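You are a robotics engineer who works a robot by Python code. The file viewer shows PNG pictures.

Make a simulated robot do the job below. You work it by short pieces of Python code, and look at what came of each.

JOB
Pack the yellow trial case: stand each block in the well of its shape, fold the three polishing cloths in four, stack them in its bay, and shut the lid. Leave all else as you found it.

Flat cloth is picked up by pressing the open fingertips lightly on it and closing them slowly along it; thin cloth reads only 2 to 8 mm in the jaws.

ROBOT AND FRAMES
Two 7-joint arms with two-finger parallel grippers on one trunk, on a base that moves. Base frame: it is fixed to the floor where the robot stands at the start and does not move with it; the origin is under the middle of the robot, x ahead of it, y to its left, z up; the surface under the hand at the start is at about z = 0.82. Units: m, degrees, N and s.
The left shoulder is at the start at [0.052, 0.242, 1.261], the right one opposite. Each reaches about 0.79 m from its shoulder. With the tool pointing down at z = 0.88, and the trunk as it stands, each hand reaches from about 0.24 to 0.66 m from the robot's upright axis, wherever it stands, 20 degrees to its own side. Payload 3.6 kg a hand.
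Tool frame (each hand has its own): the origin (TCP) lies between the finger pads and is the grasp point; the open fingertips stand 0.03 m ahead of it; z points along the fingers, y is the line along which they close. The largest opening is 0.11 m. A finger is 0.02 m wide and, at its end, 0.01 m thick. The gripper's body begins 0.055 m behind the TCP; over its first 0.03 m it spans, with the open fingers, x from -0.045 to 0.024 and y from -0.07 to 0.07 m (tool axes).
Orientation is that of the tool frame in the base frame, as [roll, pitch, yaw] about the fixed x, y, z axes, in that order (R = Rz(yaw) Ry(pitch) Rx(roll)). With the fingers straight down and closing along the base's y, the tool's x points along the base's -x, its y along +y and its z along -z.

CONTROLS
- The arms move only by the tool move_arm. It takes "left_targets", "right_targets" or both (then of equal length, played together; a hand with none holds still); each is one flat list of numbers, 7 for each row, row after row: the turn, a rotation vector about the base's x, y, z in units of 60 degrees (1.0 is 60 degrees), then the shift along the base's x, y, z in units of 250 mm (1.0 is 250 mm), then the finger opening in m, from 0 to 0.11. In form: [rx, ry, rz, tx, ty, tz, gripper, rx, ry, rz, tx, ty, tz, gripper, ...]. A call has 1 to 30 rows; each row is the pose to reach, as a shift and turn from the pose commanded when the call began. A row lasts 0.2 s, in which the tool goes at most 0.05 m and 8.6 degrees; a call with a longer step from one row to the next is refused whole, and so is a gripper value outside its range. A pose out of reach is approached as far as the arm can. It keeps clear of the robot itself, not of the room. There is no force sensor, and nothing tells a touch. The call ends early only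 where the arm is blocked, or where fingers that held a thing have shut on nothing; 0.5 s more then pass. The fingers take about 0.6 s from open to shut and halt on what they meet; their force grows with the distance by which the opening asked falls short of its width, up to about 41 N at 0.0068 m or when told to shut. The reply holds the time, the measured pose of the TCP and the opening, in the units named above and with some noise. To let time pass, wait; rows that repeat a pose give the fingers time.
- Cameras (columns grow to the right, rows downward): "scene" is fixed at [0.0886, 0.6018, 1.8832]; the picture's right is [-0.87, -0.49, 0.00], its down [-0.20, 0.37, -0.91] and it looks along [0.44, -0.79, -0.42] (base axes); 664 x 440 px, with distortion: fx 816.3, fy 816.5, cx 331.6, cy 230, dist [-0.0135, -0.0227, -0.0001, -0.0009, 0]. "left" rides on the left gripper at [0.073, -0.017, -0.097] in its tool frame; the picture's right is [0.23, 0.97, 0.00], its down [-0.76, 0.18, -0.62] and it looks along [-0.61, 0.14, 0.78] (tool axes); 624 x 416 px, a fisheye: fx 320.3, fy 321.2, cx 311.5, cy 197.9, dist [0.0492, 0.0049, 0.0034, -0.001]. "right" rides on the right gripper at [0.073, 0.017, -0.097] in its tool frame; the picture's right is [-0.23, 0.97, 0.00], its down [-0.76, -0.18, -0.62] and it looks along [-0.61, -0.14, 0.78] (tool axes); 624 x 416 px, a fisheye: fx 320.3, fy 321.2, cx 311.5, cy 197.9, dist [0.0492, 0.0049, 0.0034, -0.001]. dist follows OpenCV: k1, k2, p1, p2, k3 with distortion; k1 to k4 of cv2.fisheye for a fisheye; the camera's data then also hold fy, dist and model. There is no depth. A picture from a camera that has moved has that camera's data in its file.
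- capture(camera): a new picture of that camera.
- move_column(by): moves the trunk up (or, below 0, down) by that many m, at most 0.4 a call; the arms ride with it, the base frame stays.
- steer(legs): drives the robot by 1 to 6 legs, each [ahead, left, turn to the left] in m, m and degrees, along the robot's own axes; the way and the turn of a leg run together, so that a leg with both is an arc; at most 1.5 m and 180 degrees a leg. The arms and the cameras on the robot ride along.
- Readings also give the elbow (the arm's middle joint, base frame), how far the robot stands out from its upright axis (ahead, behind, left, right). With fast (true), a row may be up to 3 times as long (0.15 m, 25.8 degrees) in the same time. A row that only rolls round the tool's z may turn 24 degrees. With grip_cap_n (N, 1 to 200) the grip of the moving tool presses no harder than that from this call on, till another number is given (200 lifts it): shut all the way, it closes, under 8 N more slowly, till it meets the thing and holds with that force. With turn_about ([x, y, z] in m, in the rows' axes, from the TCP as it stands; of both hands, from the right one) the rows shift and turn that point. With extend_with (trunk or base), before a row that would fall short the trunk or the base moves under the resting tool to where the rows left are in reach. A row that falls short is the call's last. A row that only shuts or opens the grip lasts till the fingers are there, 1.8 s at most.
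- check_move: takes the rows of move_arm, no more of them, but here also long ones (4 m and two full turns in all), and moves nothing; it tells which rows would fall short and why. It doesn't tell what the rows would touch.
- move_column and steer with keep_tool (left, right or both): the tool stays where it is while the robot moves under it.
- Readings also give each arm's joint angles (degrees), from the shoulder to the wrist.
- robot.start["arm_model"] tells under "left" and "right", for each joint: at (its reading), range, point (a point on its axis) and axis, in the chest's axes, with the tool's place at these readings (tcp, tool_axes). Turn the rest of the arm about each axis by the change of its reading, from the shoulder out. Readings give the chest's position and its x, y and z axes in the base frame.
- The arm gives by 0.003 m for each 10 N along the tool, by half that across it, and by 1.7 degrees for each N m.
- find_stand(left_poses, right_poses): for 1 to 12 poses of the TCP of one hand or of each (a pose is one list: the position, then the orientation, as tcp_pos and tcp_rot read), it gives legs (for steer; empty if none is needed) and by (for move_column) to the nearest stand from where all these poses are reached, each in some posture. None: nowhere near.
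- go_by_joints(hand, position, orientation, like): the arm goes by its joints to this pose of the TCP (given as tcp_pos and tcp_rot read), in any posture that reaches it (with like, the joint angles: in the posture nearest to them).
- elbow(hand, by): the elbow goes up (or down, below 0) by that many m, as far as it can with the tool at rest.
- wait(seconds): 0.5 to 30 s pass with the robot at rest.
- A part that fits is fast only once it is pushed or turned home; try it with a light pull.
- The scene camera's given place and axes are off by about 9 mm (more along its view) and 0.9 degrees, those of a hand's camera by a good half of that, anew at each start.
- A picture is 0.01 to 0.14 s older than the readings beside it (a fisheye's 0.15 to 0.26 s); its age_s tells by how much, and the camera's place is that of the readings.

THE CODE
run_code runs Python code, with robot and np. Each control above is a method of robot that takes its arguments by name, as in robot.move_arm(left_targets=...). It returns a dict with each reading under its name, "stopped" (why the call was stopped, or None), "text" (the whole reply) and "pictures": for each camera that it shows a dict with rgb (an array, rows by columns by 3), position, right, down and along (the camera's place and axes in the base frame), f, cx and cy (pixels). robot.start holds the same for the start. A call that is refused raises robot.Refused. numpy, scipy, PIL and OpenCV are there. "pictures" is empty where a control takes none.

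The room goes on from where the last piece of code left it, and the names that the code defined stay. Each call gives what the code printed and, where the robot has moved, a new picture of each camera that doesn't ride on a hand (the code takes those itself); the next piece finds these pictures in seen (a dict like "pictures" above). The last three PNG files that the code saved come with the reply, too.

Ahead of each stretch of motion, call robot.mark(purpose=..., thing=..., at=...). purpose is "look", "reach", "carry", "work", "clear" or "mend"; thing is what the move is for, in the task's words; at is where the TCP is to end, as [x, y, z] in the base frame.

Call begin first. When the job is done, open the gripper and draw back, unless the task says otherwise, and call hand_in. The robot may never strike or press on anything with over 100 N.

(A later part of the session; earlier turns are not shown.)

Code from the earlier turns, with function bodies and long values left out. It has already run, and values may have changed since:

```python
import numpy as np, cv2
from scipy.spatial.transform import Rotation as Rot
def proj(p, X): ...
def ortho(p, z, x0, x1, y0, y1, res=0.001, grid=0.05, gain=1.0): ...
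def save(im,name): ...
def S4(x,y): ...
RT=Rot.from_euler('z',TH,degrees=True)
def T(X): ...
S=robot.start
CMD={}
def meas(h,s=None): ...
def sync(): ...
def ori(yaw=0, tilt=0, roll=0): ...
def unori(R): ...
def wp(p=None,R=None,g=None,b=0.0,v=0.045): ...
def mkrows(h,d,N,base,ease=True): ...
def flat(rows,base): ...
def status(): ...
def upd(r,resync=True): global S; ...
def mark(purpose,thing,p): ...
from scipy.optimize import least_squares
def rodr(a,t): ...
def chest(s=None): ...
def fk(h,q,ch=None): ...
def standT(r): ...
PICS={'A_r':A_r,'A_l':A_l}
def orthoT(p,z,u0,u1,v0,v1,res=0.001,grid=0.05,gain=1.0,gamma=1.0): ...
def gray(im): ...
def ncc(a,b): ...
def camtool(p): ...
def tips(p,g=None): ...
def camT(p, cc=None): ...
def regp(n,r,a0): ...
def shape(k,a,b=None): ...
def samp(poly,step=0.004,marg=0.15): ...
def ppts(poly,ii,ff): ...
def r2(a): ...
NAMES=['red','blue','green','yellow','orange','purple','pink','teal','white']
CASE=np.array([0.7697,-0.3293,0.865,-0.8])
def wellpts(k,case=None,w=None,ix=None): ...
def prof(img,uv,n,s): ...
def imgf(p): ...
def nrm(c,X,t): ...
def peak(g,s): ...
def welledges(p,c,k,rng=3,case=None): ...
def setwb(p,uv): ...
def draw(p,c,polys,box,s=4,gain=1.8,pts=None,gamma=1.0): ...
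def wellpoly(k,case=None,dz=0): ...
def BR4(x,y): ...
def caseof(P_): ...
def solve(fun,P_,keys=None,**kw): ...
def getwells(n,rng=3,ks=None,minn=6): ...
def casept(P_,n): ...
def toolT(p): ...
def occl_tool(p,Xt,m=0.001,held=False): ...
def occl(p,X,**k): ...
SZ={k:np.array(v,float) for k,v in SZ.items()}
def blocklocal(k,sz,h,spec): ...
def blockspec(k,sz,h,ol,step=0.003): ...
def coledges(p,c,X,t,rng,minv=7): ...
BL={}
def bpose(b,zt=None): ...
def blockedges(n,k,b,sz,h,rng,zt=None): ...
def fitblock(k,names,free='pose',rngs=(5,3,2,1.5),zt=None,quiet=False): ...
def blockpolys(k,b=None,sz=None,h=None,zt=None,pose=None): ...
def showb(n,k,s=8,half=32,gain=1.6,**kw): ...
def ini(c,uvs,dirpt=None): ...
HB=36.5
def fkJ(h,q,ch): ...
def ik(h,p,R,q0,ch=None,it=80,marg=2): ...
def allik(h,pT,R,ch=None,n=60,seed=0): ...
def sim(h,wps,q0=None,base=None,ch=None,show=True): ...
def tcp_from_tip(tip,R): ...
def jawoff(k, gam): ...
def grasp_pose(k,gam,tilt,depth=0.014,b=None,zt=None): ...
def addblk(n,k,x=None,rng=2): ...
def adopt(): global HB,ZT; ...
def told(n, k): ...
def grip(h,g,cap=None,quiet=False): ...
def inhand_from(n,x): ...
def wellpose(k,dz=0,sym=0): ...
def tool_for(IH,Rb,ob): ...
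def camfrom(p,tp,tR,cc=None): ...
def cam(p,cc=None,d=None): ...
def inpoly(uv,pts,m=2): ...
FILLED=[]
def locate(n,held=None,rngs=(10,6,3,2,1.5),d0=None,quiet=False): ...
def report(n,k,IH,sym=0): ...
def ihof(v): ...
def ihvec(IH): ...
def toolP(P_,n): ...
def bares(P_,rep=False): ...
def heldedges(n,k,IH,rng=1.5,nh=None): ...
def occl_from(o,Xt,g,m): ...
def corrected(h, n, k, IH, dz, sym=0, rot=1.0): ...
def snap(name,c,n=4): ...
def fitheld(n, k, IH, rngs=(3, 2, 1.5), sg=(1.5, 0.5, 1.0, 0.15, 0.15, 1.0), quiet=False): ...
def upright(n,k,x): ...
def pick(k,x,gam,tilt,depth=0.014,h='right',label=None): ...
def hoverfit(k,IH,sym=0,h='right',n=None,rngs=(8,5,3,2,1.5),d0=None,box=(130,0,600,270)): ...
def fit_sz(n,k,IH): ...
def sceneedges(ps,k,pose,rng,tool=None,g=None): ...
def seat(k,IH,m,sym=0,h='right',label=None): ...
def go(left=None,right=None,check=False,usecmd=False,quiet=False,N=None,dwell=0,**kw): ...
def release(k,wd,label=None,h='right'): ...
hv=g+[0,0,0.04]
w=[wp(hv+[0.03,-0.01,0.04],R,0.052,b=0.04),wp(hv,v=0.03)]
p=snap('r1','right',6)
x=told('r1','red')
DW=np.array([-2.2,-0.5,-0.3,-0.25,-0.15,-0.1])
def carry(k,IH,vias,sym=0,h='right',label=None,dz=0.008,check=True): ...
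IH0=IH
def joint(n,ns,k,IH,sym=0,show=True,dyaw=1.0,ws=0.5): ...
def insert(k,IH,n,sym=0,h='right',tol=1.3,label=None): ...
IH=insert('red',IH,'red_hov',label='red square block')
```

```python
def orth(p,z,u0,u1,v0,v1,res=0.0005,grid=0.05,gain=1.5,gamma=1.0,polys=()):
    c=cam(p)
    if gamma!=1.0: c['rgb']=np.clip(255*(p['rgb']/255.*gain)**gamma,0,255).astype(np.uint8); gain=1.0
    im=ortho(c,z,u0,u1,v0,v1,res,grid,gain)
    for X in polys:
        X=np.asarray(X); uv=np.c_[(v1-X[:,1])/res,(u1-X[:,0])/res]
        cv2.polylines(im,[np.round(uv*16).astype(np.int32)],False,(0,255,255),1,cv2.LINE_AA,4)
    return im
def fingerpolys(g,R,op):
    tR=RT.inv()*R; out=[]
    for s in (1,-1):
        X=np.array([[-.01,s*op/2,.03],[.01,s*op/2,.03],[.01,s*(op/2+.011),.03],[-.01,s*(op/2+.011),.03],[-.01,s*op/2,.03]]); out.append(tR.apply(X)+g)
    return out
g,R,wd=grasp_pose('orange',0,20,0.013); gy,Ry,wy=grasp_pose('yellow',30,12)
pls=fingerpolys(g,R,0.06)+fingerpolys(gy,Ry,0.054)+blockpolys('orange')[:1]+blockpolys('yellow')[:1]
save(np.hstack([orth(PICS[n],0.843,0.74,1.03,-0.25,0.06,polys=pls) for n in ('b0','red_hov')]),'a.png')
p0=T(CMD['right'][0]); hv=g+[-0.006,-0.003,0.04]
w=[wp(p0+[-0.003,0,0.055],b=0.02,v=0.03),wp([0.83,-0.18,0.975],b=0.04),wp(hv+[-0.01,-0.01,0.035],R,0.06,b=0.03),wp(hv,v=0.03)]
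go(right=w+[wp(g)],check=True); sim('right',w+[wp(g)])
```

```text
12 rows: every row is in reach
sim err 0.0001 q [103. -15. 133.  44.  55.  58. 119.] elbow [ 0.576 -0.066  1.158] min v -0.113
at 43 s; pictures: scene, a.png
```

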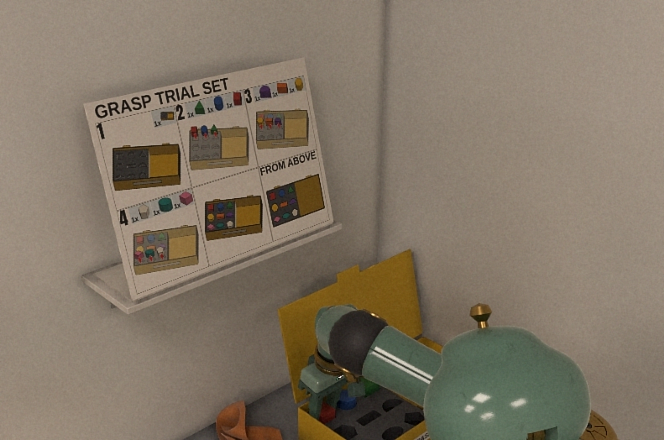

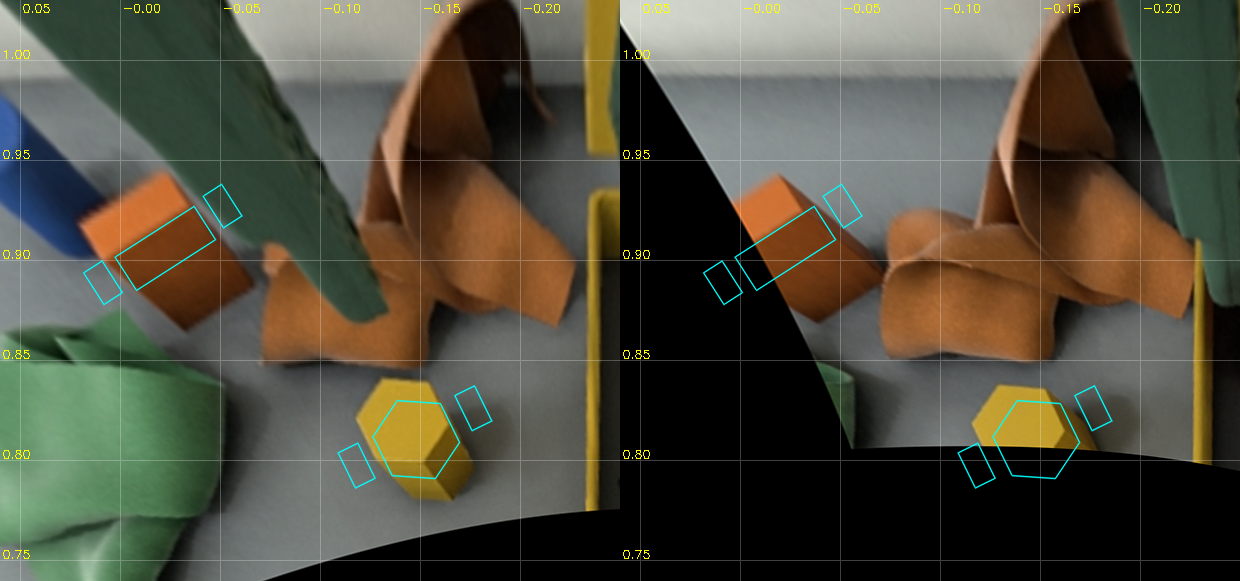

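```python
def approach(k,w,gam,tilt,depth,label,h='right',usecmd=True):
    mark('reach',label,w[-1]['p'])
    r=go(**{h:w},dwell=1,usecmd=usecmd,quiet=True)
    n=k+'_pre'; p=snap(n,h,6); x=told(n,k)
    save(draw(p,cam(p),blockpolys(k,x[:3],zt=x[6]*1e-3),np.array([0,0,624,300]),2,1.6),'pre.png')
    if np.abs(x[:2]-BL[k][:2]).max()<7 and abs(x[6]-820)<4 and abs(x[2]-BL[k][2])<5:
        IH=pick(k,x,gam,tilt,depth,h,label); status(); return IH,x
    print('unexpected, waiting'); status(); return None,x
release('red',0.0385,'red square block')
w[0]['g']=0.0385
IH0,x=approach('orange',w,0,20,0.013,'orange oblong block')
```

```text
orange [907.2 -20.2  32.5  47.   19.8  37.7 817.3] n [72] med 0.13
right opening 0.0471 None
expected width 0.047
held orange [-0.31 -0.24 -4.89  0.    0.03 -0.76] n 93 med 0.18 o [10.2  0.1 47.8]
left T [0.4709 0.2901 1.0598] ypr [16.4 -0.1  0.1] g 0.1098 elb [0.29  0.512 1.286] q [135.0, 47.5, -112.1, 126.4, 141.3, -97.0, 102.2]
right T [ 0.9004 -0.0251  0.8703] ypr [32.3 20.3  0.2] g 0.0471 elb [ 0.574 -0.066  1.154] q [101.8, -15.2, 130.5, 43.4, 57.4, 58.6, 119.4]
t 48.4 chest [0.2106 0.0174 1.1644] stopped None
at 48 s; pictures: scene, pre.png, held.png
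```

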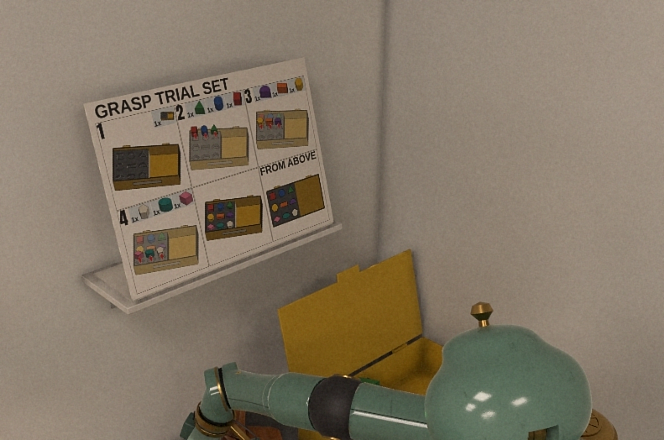

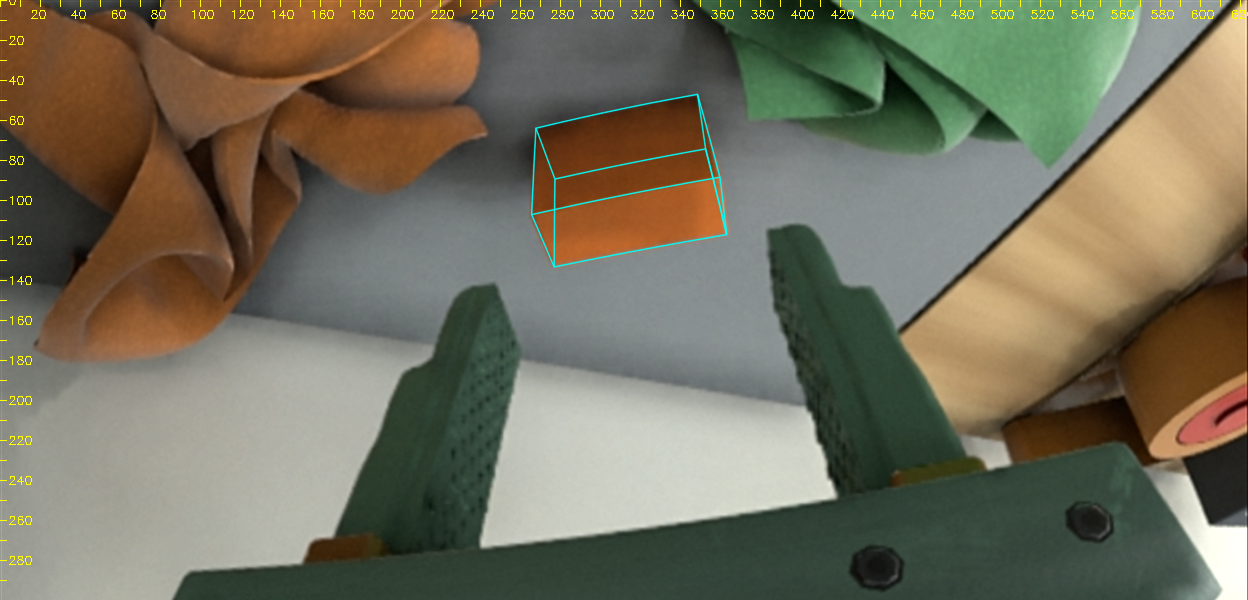

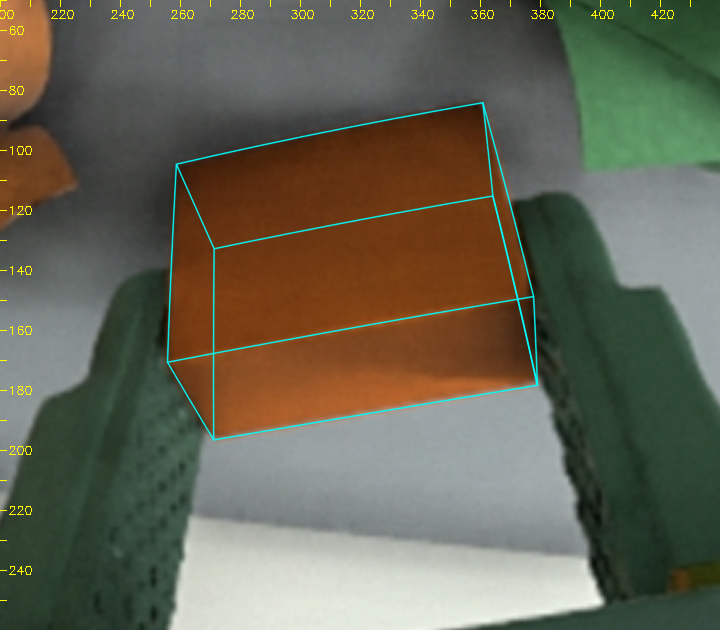

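```python
SZ['orange']=np.array([47.45,19.7])
x=told('orange_pre','orange'); IH0=upright('orange_held','orange',x); IH0=fitheld('orange_held','orange',IH0); fit_sz('orange_held','orange',IH0)
DW=np.array([-1.6,-0.5,0.3,-0.3,-0.1,-0.1])
IH=carry('orange',IH0,lambda p0,pl,Rp:[wp(p0+[-0.005,-0.003,0.07],b=0.03),wp([0.83,-0.14,0.975],b=0.05),wp([0.78,-0.27,0.98],b=0.03)],label='orange oblong block')
```

```text
orange [907.6 -20.   32.7  47.5  19.7  37.7 816.8] n [71] med 0.07
held orange [-0.3  -0.24 -5.03  0.01  0.03 -0.82] n 93 med 0.18 o [10.   0.  48.2]
held orange [ 0.01  0.01 -0.08  0.01  0.11 -0.1 ] n 93 med 0.17 o [10.   0.  48.1]
orange_held [-0.18 -0.04  0.8  -0.    0.46] med 0.19
  kind 0 [-0.2  0.1  0.  -0.1 -0.2 -0.2  0.1  0.2 -0.7  0.3  0.2  0.6  0.4  0.8  0.8  1.   1.   0.8  0.8  0.7  0.8  0.6  1.   0.9 -0.8 -1.2 -1.  -0.6 -0.4 -0.3 -0.2
 -0.2 -0.1 -0.1  0.   0.2  0.1  0.   0.1  0.2 -0.1  0.1  0.2  0.1  0.2  0.1  0.2  0.2  0.1  0.4  0.2  0.2  0.2  0.2  0.4  0.3  0.4  0.3  0.4  0.5  0.3  0.4]
  kind 1 [-0.1 -0.3 -0.  -0.3 -0.2 -0.1 -0.1 -0.2 -0.1 -0.1  0.  -0.1  0.1 -0.   0.   0.1  0.2  0.   0.2  0.2  0.2  0.3  0.3  0.2]
  kind 2 [-0.   0.2  0.   0.4  0.2  0.   0.2  0.1 -0.3 -0.3]
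to [ 0.764  -0.3319  0.9356] [ 0.1205 20.4415  0.1754]
15 rows: every row is in reach
left T [0.4711 0.2899 1.0597] ypr [16.4 -0.1  0.1] g 0.1098 elb [0.29  0.512 1.285] q [135.4, 47.6, -112.1, 126.4, 141.7, -97.2, 102.3]
right T [ 0.7643 -0.3312  0.9352] ypr [ 0.4 20.4 -0.1] g 0.0471 elb [ 0.576 -0.117  1.266] q [122.7, -6.4, 124.4, 102.5, 79.6, 59.2, 82.0]
t 52.0 chest [0.2113 0.0174 1.163 ] stopped None
held orange [ 0.03 -0.01 -0.14  0.    0.76  0.62] n 102 med 0.18 o [10.4  0.  47.8]
locate orange_hov [-3.63 -0.14 -0.93 -0.39 -0.17 -0.29] {'yellow': 36, 'orange': 13, 'purple': 29, 'teal': 12, 'white': 25} med 0.24
block - well: mm [-2.12  0.44  6.5 ] deg [-0.64  0.63  0.51]
joint d [-3.66 -0.25 -0.89 -0.33 -0.16 -0.24] ih change [ 0.52  0.08 -0.79  0.78] scene pts 27
block - well: mm [-2.49  0.49  6.96] deg [-0.59 -0.11  0.73]
at 52 s; pictures: scene, a.png, c.png
```

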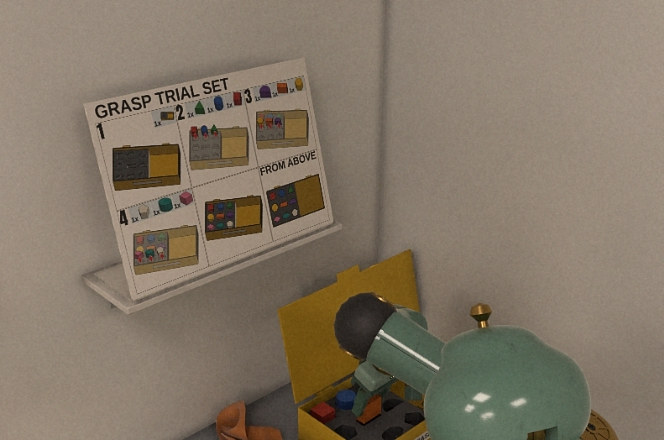

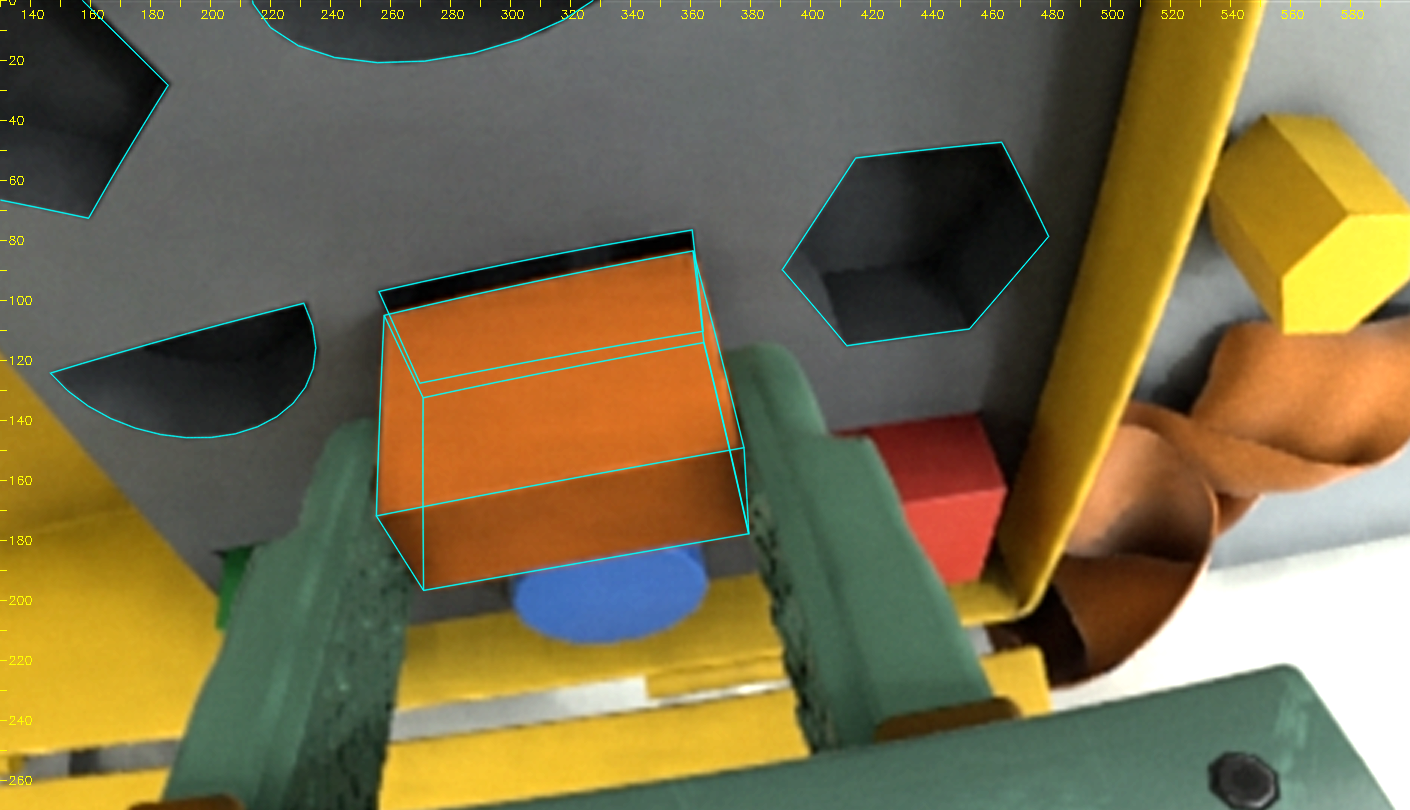

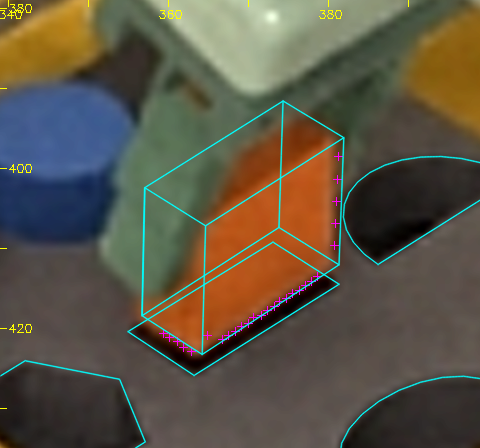

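```python
k='orange'
vd=IH[1]-camT(PICS['orange_hov'])['position']; vd/=np.linalg.norm(vd); IH=(IH[0],IH[1]+vd*0.001)
q,Rq=corrected('right','orange_hov',k,IH,0.002,0,0.5)
r=go(right=[wp(q,Rq,v=0.005)],usecmd=True,quiet=True,dwell=1)
def mouth(k,IH,n,sym=0,h='right',ws=0.7):
    m=k+'_mouth'; p=snap(m,h,6); p['wb']=PICS['g3']['wb']
    locate(m,(k,IH),d0=PICS[n]['d'],rngs=(4,2,1.5)); report(m,k,IH,sym); snap(m+'s','scene',8); IH=joint(m,m+'s',k,IH,sym,ws=ws); Rb,ob=report(m,k,IH,sym)
    save(draw(p,cam(p),blockpolys(k,pose=(Rb,ob))+[wellpoly(j) for j in NAMES if j not in FILLED],np.array([200,20,440,230]),4,2.3),'a.png')
    return IH
IHm=mouth(k,IH,'orange_hov')
```

```text
locate orange_mouth [-3.69  0.08  0.84 -0.27 -0.23 -0.01] {'yellow': 34, 'orange': 14, 'purple': 29, 'teal': 10, 'white': 25} med 0.24
block - well: mm [-0.21  0.06  4.36] deg [-0.53 -0.09  0.36]
joint d [-3.65  0.04  0.82 -0.27 -0.19  0.01] ih change [ 0.35  0.1  -0.84  0.08] scene pts 26
block - well: mm [-0.83  0.14  5.  ] deg [-0.52 -0.05  0.46]
block - well: mm [-0.83  0.14  5.  ] deg [-0.52 -0.05  0.46]
at 53 s; pictures: scene, c.png, a.png
```

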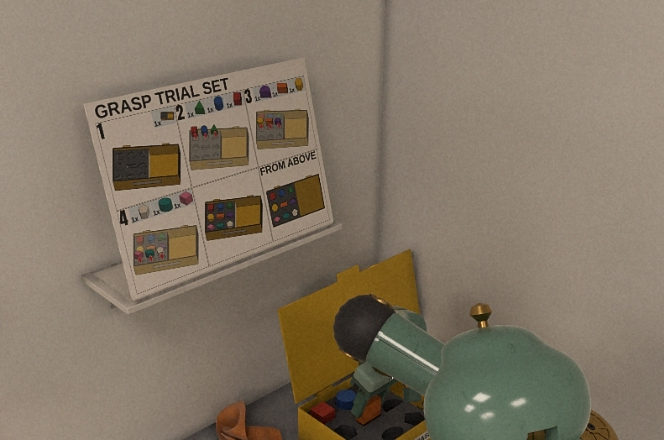

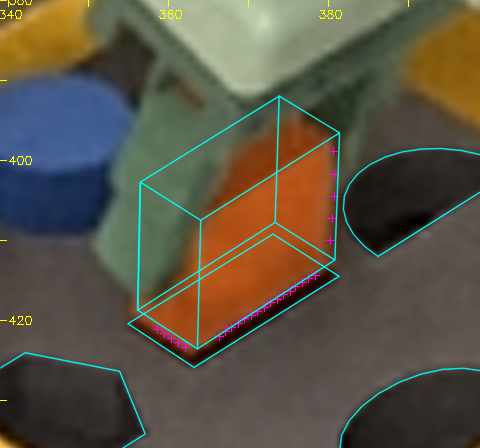

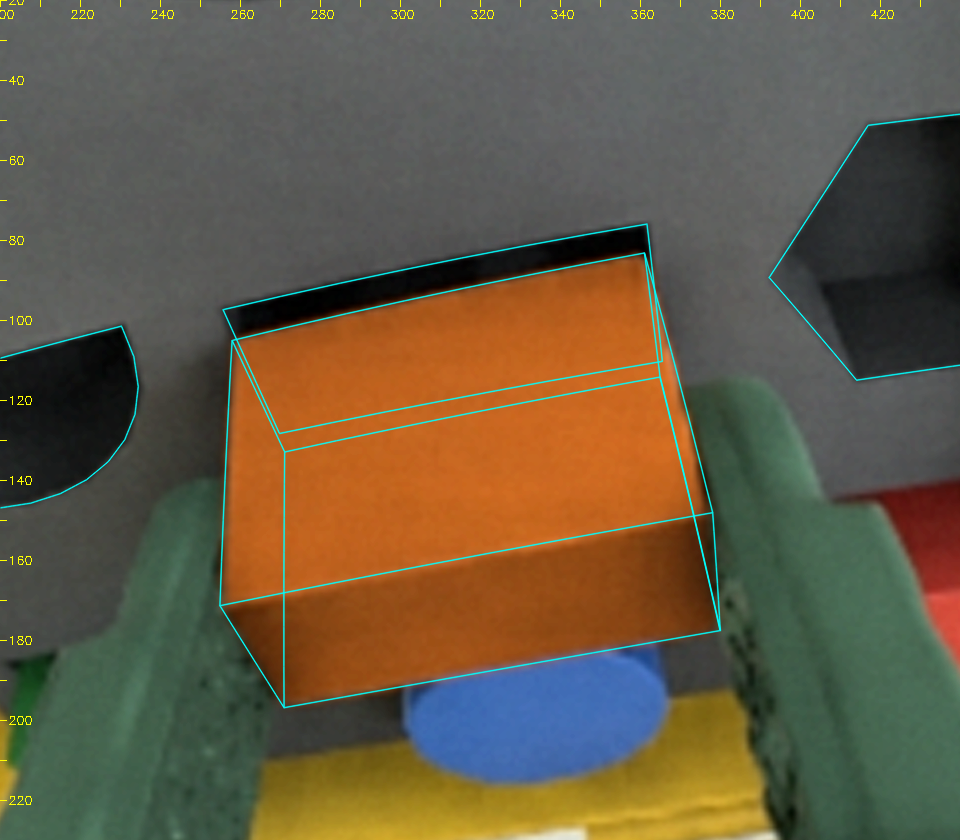

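```python
def settle(): upd(robot.wait(seconds=0.5),False)
settle()
IHm=mouth(k,IH,'orange_mouth')
```

```text
Traceback (most recent call last):
  File "code49", line 4, in <module>
    IHm=mouth(k,IH,'orange_mouth')
  File "code48", line 8, in mouth
    locate(m,(k,IH),d0=PICS[n]['d'],rngs=(4,2,1.5)); report(m,k,IH,sym); snap(m+'s','scene',8); IH=joint(m,m+'s',k,IH,sym,ws=ws); Rb,ob=report(m,k,IH,sym)
                       ~~~~~~~^^^^^
KeyError: 'd'
at 53 s; pictures: scene
```

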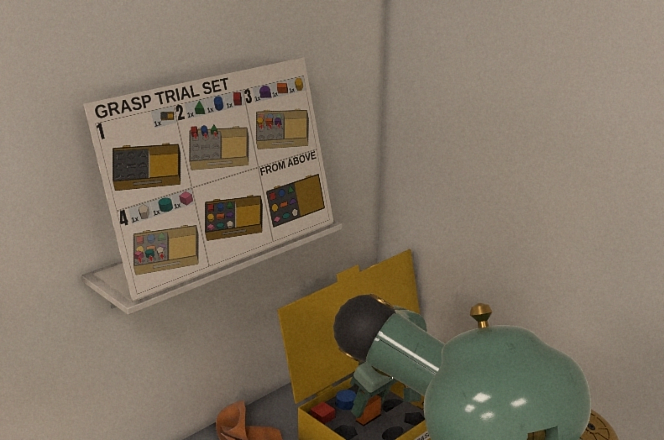

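```python
IHm=mouth(k,IH,'orange_hov')
```

```text
locate orange_mouth [-2.73 -0.27 -1.65 -0.41 -0.25 -0.31] {'yellow': 36, 'orange': 12, 'purple': 29, 'teal': 12, 'white': 26} med 0.2
block - well: mm [ 0.77 -0.43  2.17] deg [-0.67 -0.11  0.16]
joint d [-2.75 -0.41 -1.64 -0.33 -0.24 -0.23] ih change [ 0.38  0.11 -0.94  0.09] scene pts 26
block - well: mm [ 0.06 -0.38  2.93] deg [-0.59 -0.09  0.32]
block - well: mm [ 0.06 -0.38  2.93] deg [-0.59 -0.09  0.32]
at 53 s; pictures: c.png, a.png
```

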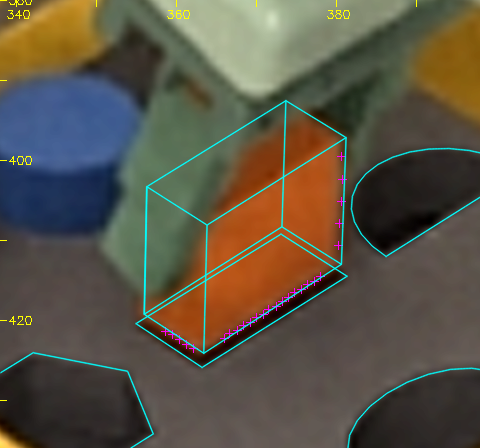

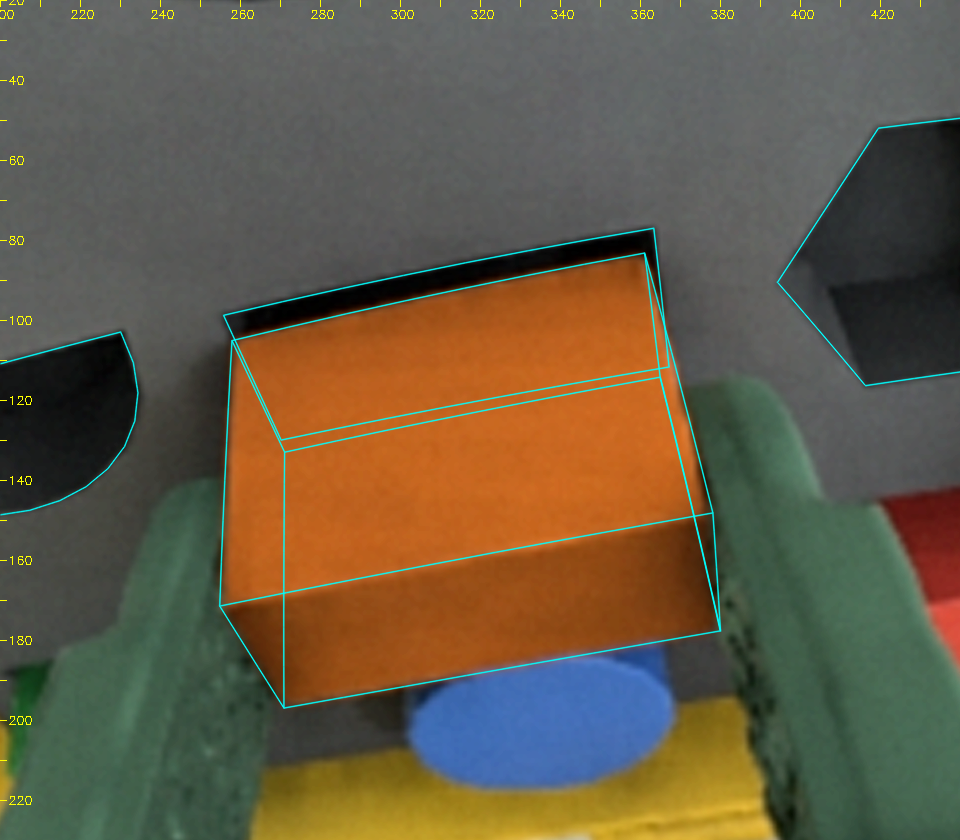

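```python
def seat(k,IH,m,sym=0,h='right',label=None,depth=0.018):
    q1,Rq=corrected(h,m,k,IH,0.0007,sym,0.3); q2=q1-[0,0,depth+0.0007]
    mark('carry',label or k+' block',q2)
    base=CMD[h]; zs=[0,0.0015,0.005,0.010,0.0145,depth+0.0007]
    rows=[(RT.apply(q1-[0,0,z]),Rq,0.0) for z in zs]
    r=robot.move_arm(**{h+'_targets':flat(rows,base)}); upd(r,False); CMD[h]=rows[-1][:2]
    if r['stopped']: print(r['text']); sync()
    print('cmd',q2,'got',T(meas(h)[0]),'g',S[h+'_grip_width'],S['stopped'])
    p=snap(k+'_in',h,4); p['wb']=PICS['g3']['wb']
    try: locate(k+'_in',(k,IH),d0=PICS[m]['d'],rngs=(4,2,1.5))
    except Exception as ex: p['d']=PICS[m]['d']; print('no wells seen')
    pose=report(k+'_in',k,IH,sym)
    save(draw(p,cam(p),blockpolys(k,pose=pose)+[wellpoly(j) for j in NAMES if j not in FILLED],np.array([130,0,530,260]),3,2.3),'b.png')
    return True
seat('orange',IH,'orange_mouth',label='orange oblong block',depth=0.017)
```

```text
cmd [ 0.7652 -0.3321  0.9122] got [ 0.7648 -0.3316  0.9143] g 0.0471 None
locate orange_in [-2.39 -1.32 -1.15  0.15  0.06  0.04] {'yellow': 33, 'purple': 24, 'pink': 5, 'teal': 14, 'white': 35} med 0.26
block - well: mm [ -0.12  -0.34 -14.94] deg [ 0.36  0.   -0.02]
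at 55 s; pictures: scene, b.png
```

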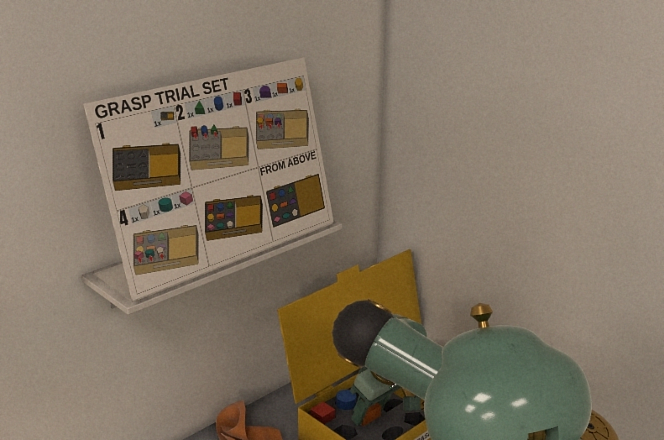

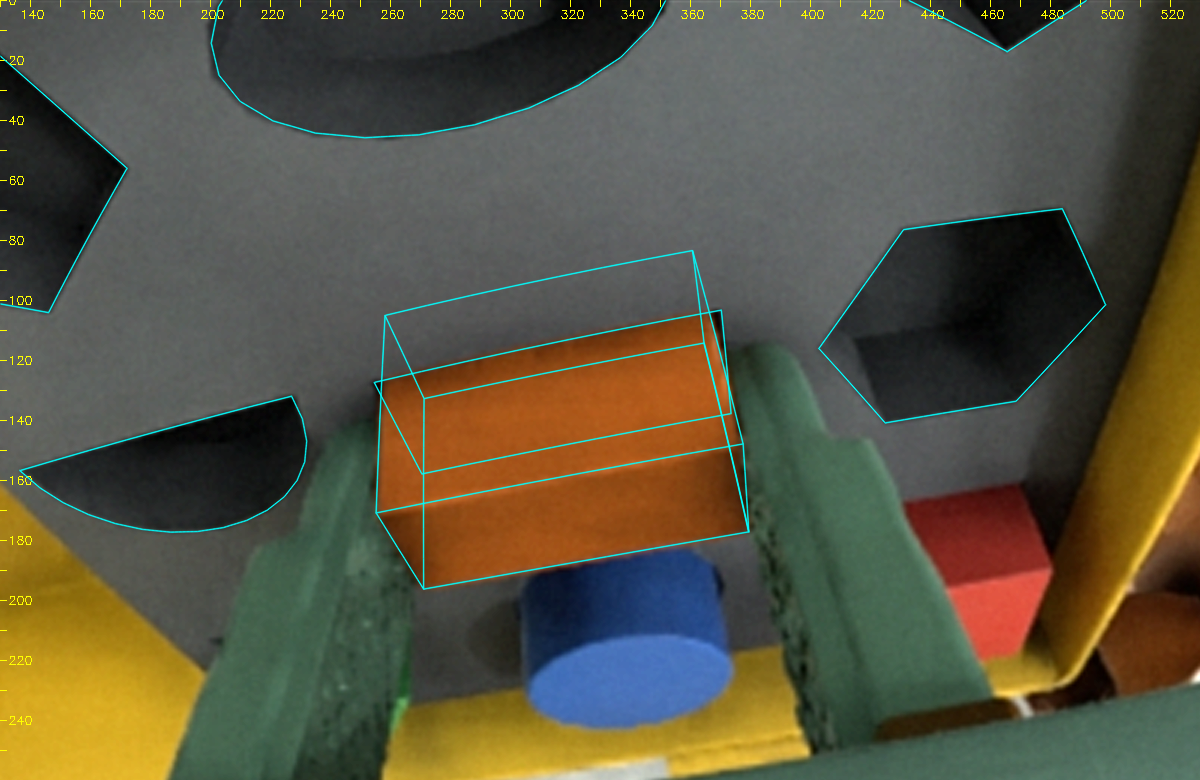

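```python
SZ['purple']=np.array([47.0,23.4])
BL['purple'][2]=-174.05
g,R,wd=grasp_pose('purple',90,0); hv=g+[0,0,0.04]; print(g,unori(R),wd)
p0=T(CMD['right'][0])
w=[wp(p0+[-0.003,0,0.055],b=0.02,v=0.03,g=0.053),wp([0.64,-0.38,0.975],ori(-35,10),b=0.05),wp(hv+[0.015,0.005,0.03],R,0.045,b=0.03),wp(hv,v=0.03)]
pl,Rp=grasp_pose('purple',90,0,b=np.r_[wellpose('purple')[1][:2]*1e3,CASE[3]],zt=CASE[2])[:2]
w2=[wp(g),wp(g+[0.01,0.005,0.07],b=0.03),wp([0.62,-0.43,0.98],ori(5,0),b=0.04),wp(pl+[0,0,0.045],Rp),wp(pl-[0,0,0.018])]
go(right=w+w2,check=True); q=sim('right',w+w2[:1]); sim('right',w+w2)
L=allik('right',g,R)
for q,el in L[::max(1,len(L)//10)]: print(np.round(q),np.round(el,3))
```

```text
[ 0.48   -0.4681  0.8732] [-84.05  -0.     0.  ] 0.0234
42 rows: every row is in reach
sim err 0.0 q [115.  20. 115. 124.  77.  67. 119.] elbow [ 0.599 -0.258  1.222] min v -0.258
sim err 0.0 q [128.  19. 142.  75.  18.  58.  33.] elbow [ 0.585 -0.25   1.275] min v -0.257
[ 148.  145. -120.  124.  117. -146.  142.] [ 0.207 -0.443  0.971]
[ 35. 124. -79. 124. 105. -40. 112.] [ 0.314 -0.489  1.3  ]
[ -19.  138.  -61.  124. -129.  -12.  -12.] [ 0.471 -0.394  1.343]
[ -25.   32.   60.  124.  126. -162.  152.] [ 0.219 -0.424  0.945]
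[  58.    6.   91.  124.    9. -154.   42.] [ 0.534 -0.205  0.956]
[  67.    6.   95.  124.  -11. -136.   23.] [ 0.561 -0.199  0.993]
[ 128.  136. -119.  124. -150.  116. -127.] [ 0.191 -0.483  1.049]
[-21. 139. -61. 124.  51.  14. 155.] [ 0.478 -0.389  1.342]
[ 55.   6.  89. 124.  54. 162.  87.] [ 0.524 -0.207  0.945]
[ 71.   7.  97. 124.  69. 129. 104.] [ 0.572 -0.198  1.012]
at 55 s; pictures: scene
```

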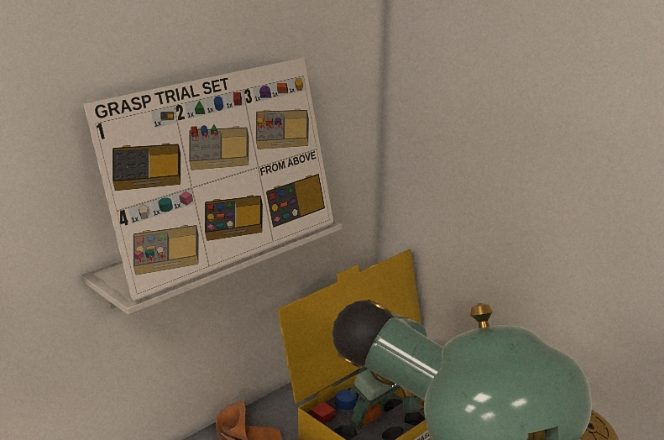

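```python
def approach(k,w,gam,tilt,depth,label,h='right',usecmd=True):
    mark('reach',label,w[-1]['p'])
    r=go(**{h:w},usecmd=usecmd,quiet=True); settle()
    n=k+'_pre'; p=snap(n,h,6); x=told(n,k)
    save(draw(p,cam(p),blockpolys(k,x[:3],zt=x[6]*1e-3),np.array([0,0,624,300]),2,1.6),'pre.png')
    if np.abs(x[:2]-BL[k][:2]).max()<7 and abs(x[6]-820)<4 and abs(x[2]-BL[k][2])<5:
        IH=pick(k,x,gam,tilt,depth,h,label); status(); return IH,x
    print('unexpected, waiting'); status(); return None,x
release('orange',0.053,'orange oblong block')
IH0,x=approach('purple',w,90,0,0.015,'purple half-round block')
```

```text
purple [ 480.2 -472.3 -172.9   47.    23.4   37.7  818.6] n [32] med 0.13
right opening 0.0228 None
expected width 0.0234
held purple [ 0.25 -0.09  0.18 -0.   -0.    0.09] n 39 med 0.23 o [-0.4  0.1 52.6]
left T [0.4709 0.2899 1.0599] ypr [16.4 -0.1  0.1] g 0.1098 elb [0.29  0.512 1.285] q [135.5, 47.6, -112.0, 126.4, 141.8, -97.3, 102.3]
right T [ 0.4801 -0.4717  0.8711] ypr [-83.2  -0.1  -0.1] g 0.0228 elb [ 0.599 -0.262  1.221] q [115.0, 20.7, 115.2, 123.8, 76.5, 66.6, 118.5]
t 62.1 chest [0.2114 0.0175 1.1622] stopped None
at 62 s; pictures: scene, pre.png, held.png
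```

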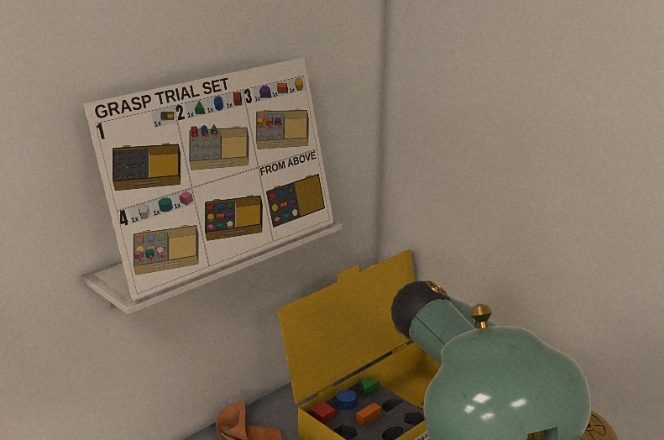

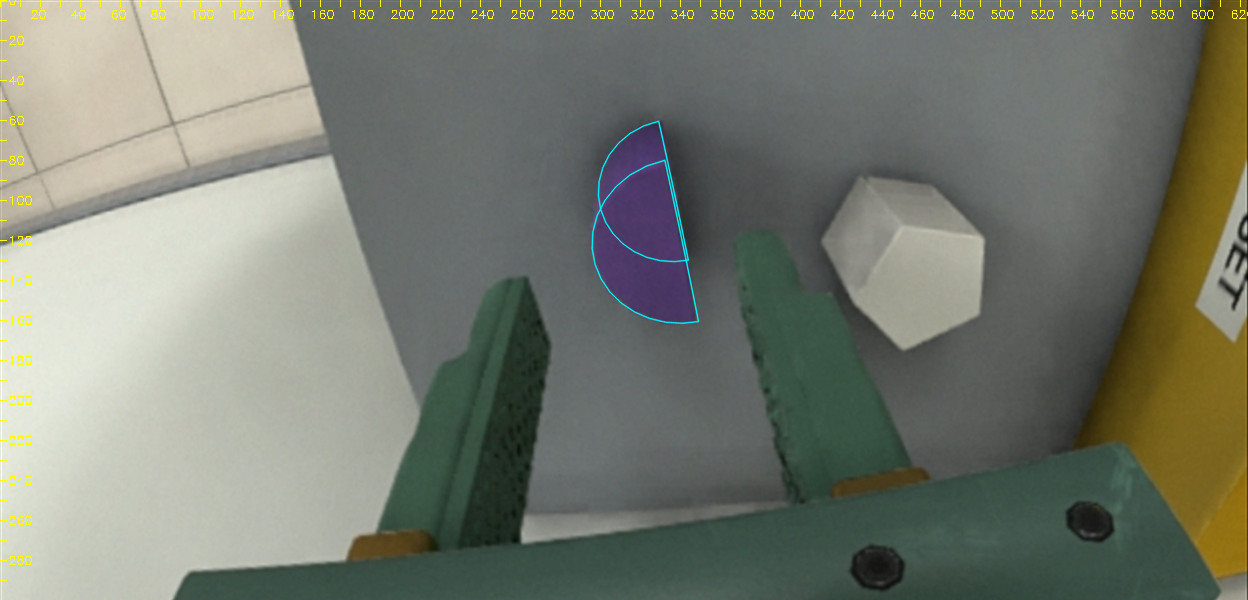

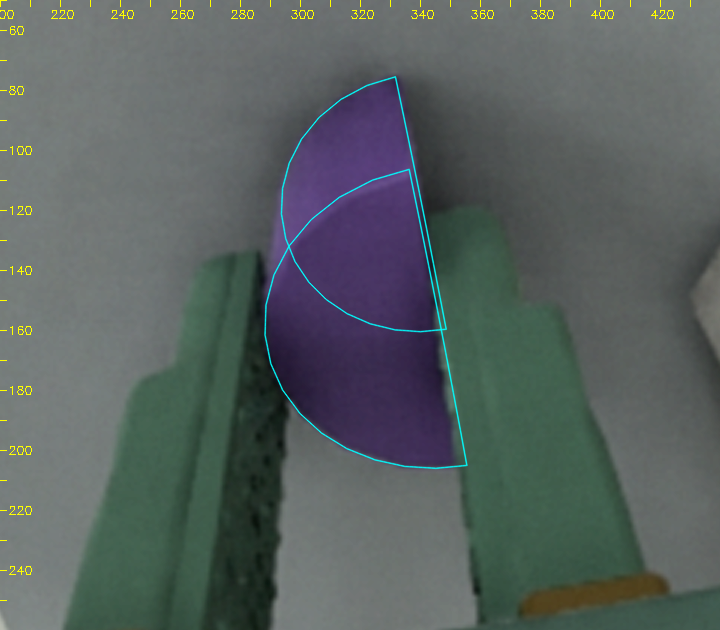

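```python
DW=np.array([-2.3,-0.5,-1.2,-0.25,-0.15,-0.1])
def carry(k,IH,vias,sym=0,h='right',label=None,dz=0.006,check=True):
    pl,Rp=tool_for(IH,*wellpose(k,dz,sym)); pl=pl-DW[:3]*1e-3
    w=vias(T(meas(h)[0]),pl,Rp)+[wp(pl+[0,0,0.038],Rp,b=0.015),wp(pl,v=0.025)]
    print('to',pl,unori(Rp))
    if check and not go(**{h:w},check=True): sim(h,w); return None
    mark('carry',label or k+' block',pl)
    r=go(**{h:w}); settle()
    IHn=hoverfit(k,IH,sym,h); snap(k+'_hovs','scene',6)
    return joint(k+'_hov',k+'_hovs',k,IH,sym)
IH=carry('purple',IH0,lambda p0,pl,Rp:[wp(p0+[0.003,0.003,0.05],b=0.03),wp([0.56,-0.44,0.975],ori(-25,0),b=0.04),wp([0.67,-0.42,0.985],ori(35,0),b=0.04)],label='purple half-round block')
```

```text
to [ 0.7724 -0.3941  0.9392] [89.2042 -0.097  -0.0963]
26 rows: every row is in reach
left T [0.4709 0.2899 1.0599] ypr [16.4 -0.1  0.1] g 0.1098 elb [0.29  0.512 1.285] q [135.2, 47.5, -112.1, 126.4, 141.5, -97.1, 102.3]
right T [ 0.7727 -0.3941  0.9392] ypr [89.2 -0.1 -0.2] g 0.0228 elb [ 0.592 -0.212  1.265] q [123.6, 11.5, 129.8, 75.4, 31.3, 68.1, 21.8]
t 67.8 chest [0.2108 0.0174 1.1636] stopped None
held purple [ 0.03 -0.11 -0.16 -0.06 -0.03  0.03] n 41 med 0.27 o [-0.4 -0.  52.5]
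locate purple_hov [-0.46 -0.2  -1.64  0.1  -0.13  0.12] {'purple': 9, 'teal': 14, 'white': 35} med 0.22
block - well: mm [2.32 0.34 5.66] deg [ 0.04 -0.17  0.15]
joint d [-0.48 -0.29 -1.48  0.08 -0.16  0.07] ih change [ 0.18 -0.23 -0.19  0.01] scene pts 43
block - well: mm [2.44 0.09 5.85] deg [ 0.07 -0.16  0.08]
at 68 s; pictures: scene, a.png, c.png
```

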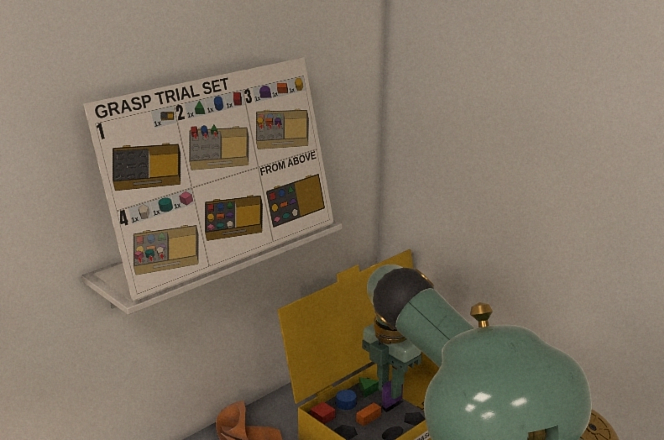

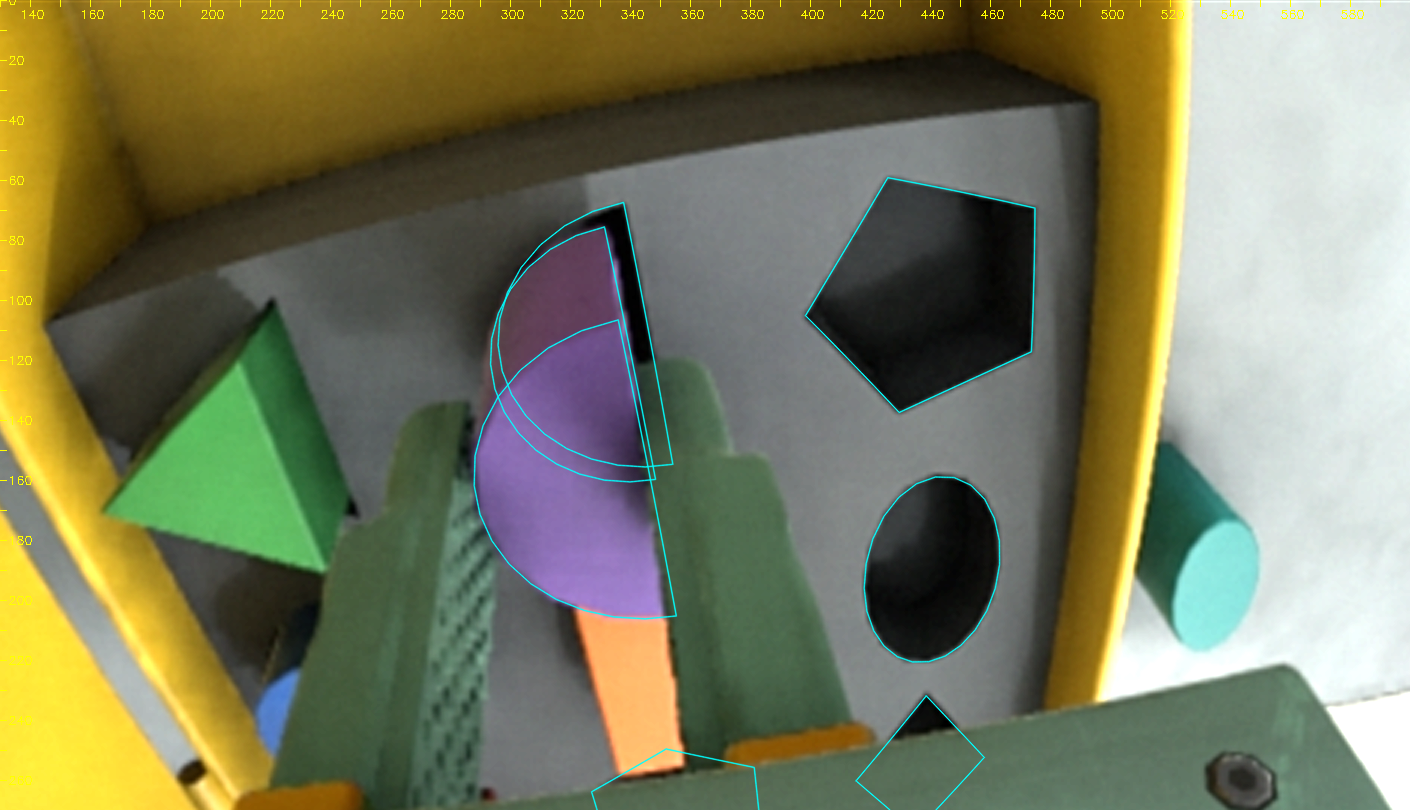

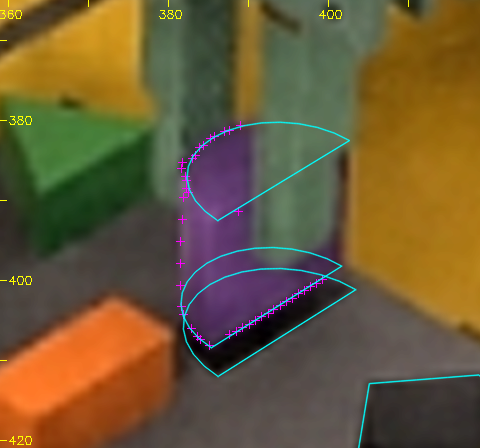

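```python
def insert(k,IH,n,sym=0,h='right',tol=1.0,label=None,depth=0.018):
    q,Rq=corrected(h,n,k,IH,0.002,sym,0.5)
    r=go(**{h:[wp(q,Rq,v=0.005)]},usecmd=True,quiet=True); settle()
    IH=mouth(k,IH,n,sym,h,0.5); Rb,ob=report(k+'_mouth',k,IH,sym)
    if np.abs(ob-wellpose(k)[1])[:2].max()>tol*1e-3: print('not centred, waiting'); return IH
    seat(k,IH,k+'_mouth',sym,h,label,depth); return IH
IH=insert('purple',IH,'purple_hov',label='purple half-round block')
```

```text
locate purple_mouth [-1.18 -0.56 -2.61  0.7  -0.09  0.04] {'teal': 12, 'white': 35} med 0.13
block - well: mm [-0.21  0.06  1.23] deg [ 0.69 -0.09  0.05]
joint d [-1.08 -0.12 -1.46 -0.01 -0.29  0.17] ih change [ 0.07  0.04 -0.31 -0.18] scene pts 44
block - well: mm [ 0.03 -0.22  2.68] deg [-0.01 -0.29 -0.  ]
block - well: mm [ 0.03 -0.22  2.68] deg [-0.01 -0.29 -0.  ]
block - well: mm [ 0.03 -0.22  2.68] deg [-0.01 -0.29 -0.  ]
cmd [ 0.7701 -0.3939  0.9146] got [ 0.7706 -0.3947  0.9146] g 0.0228 None
locate purple_in [-0.92  0.26 -0.32  0.84 -0.   -0.06] {'teal': 6, 'white': 35} med 0.12
block - well: mm [ -0.11   0.69 -17.17] deg [ 0.83 -0.11 -0.23]
at 71 s; pictures: scene, c.png, a.png, b.png
```

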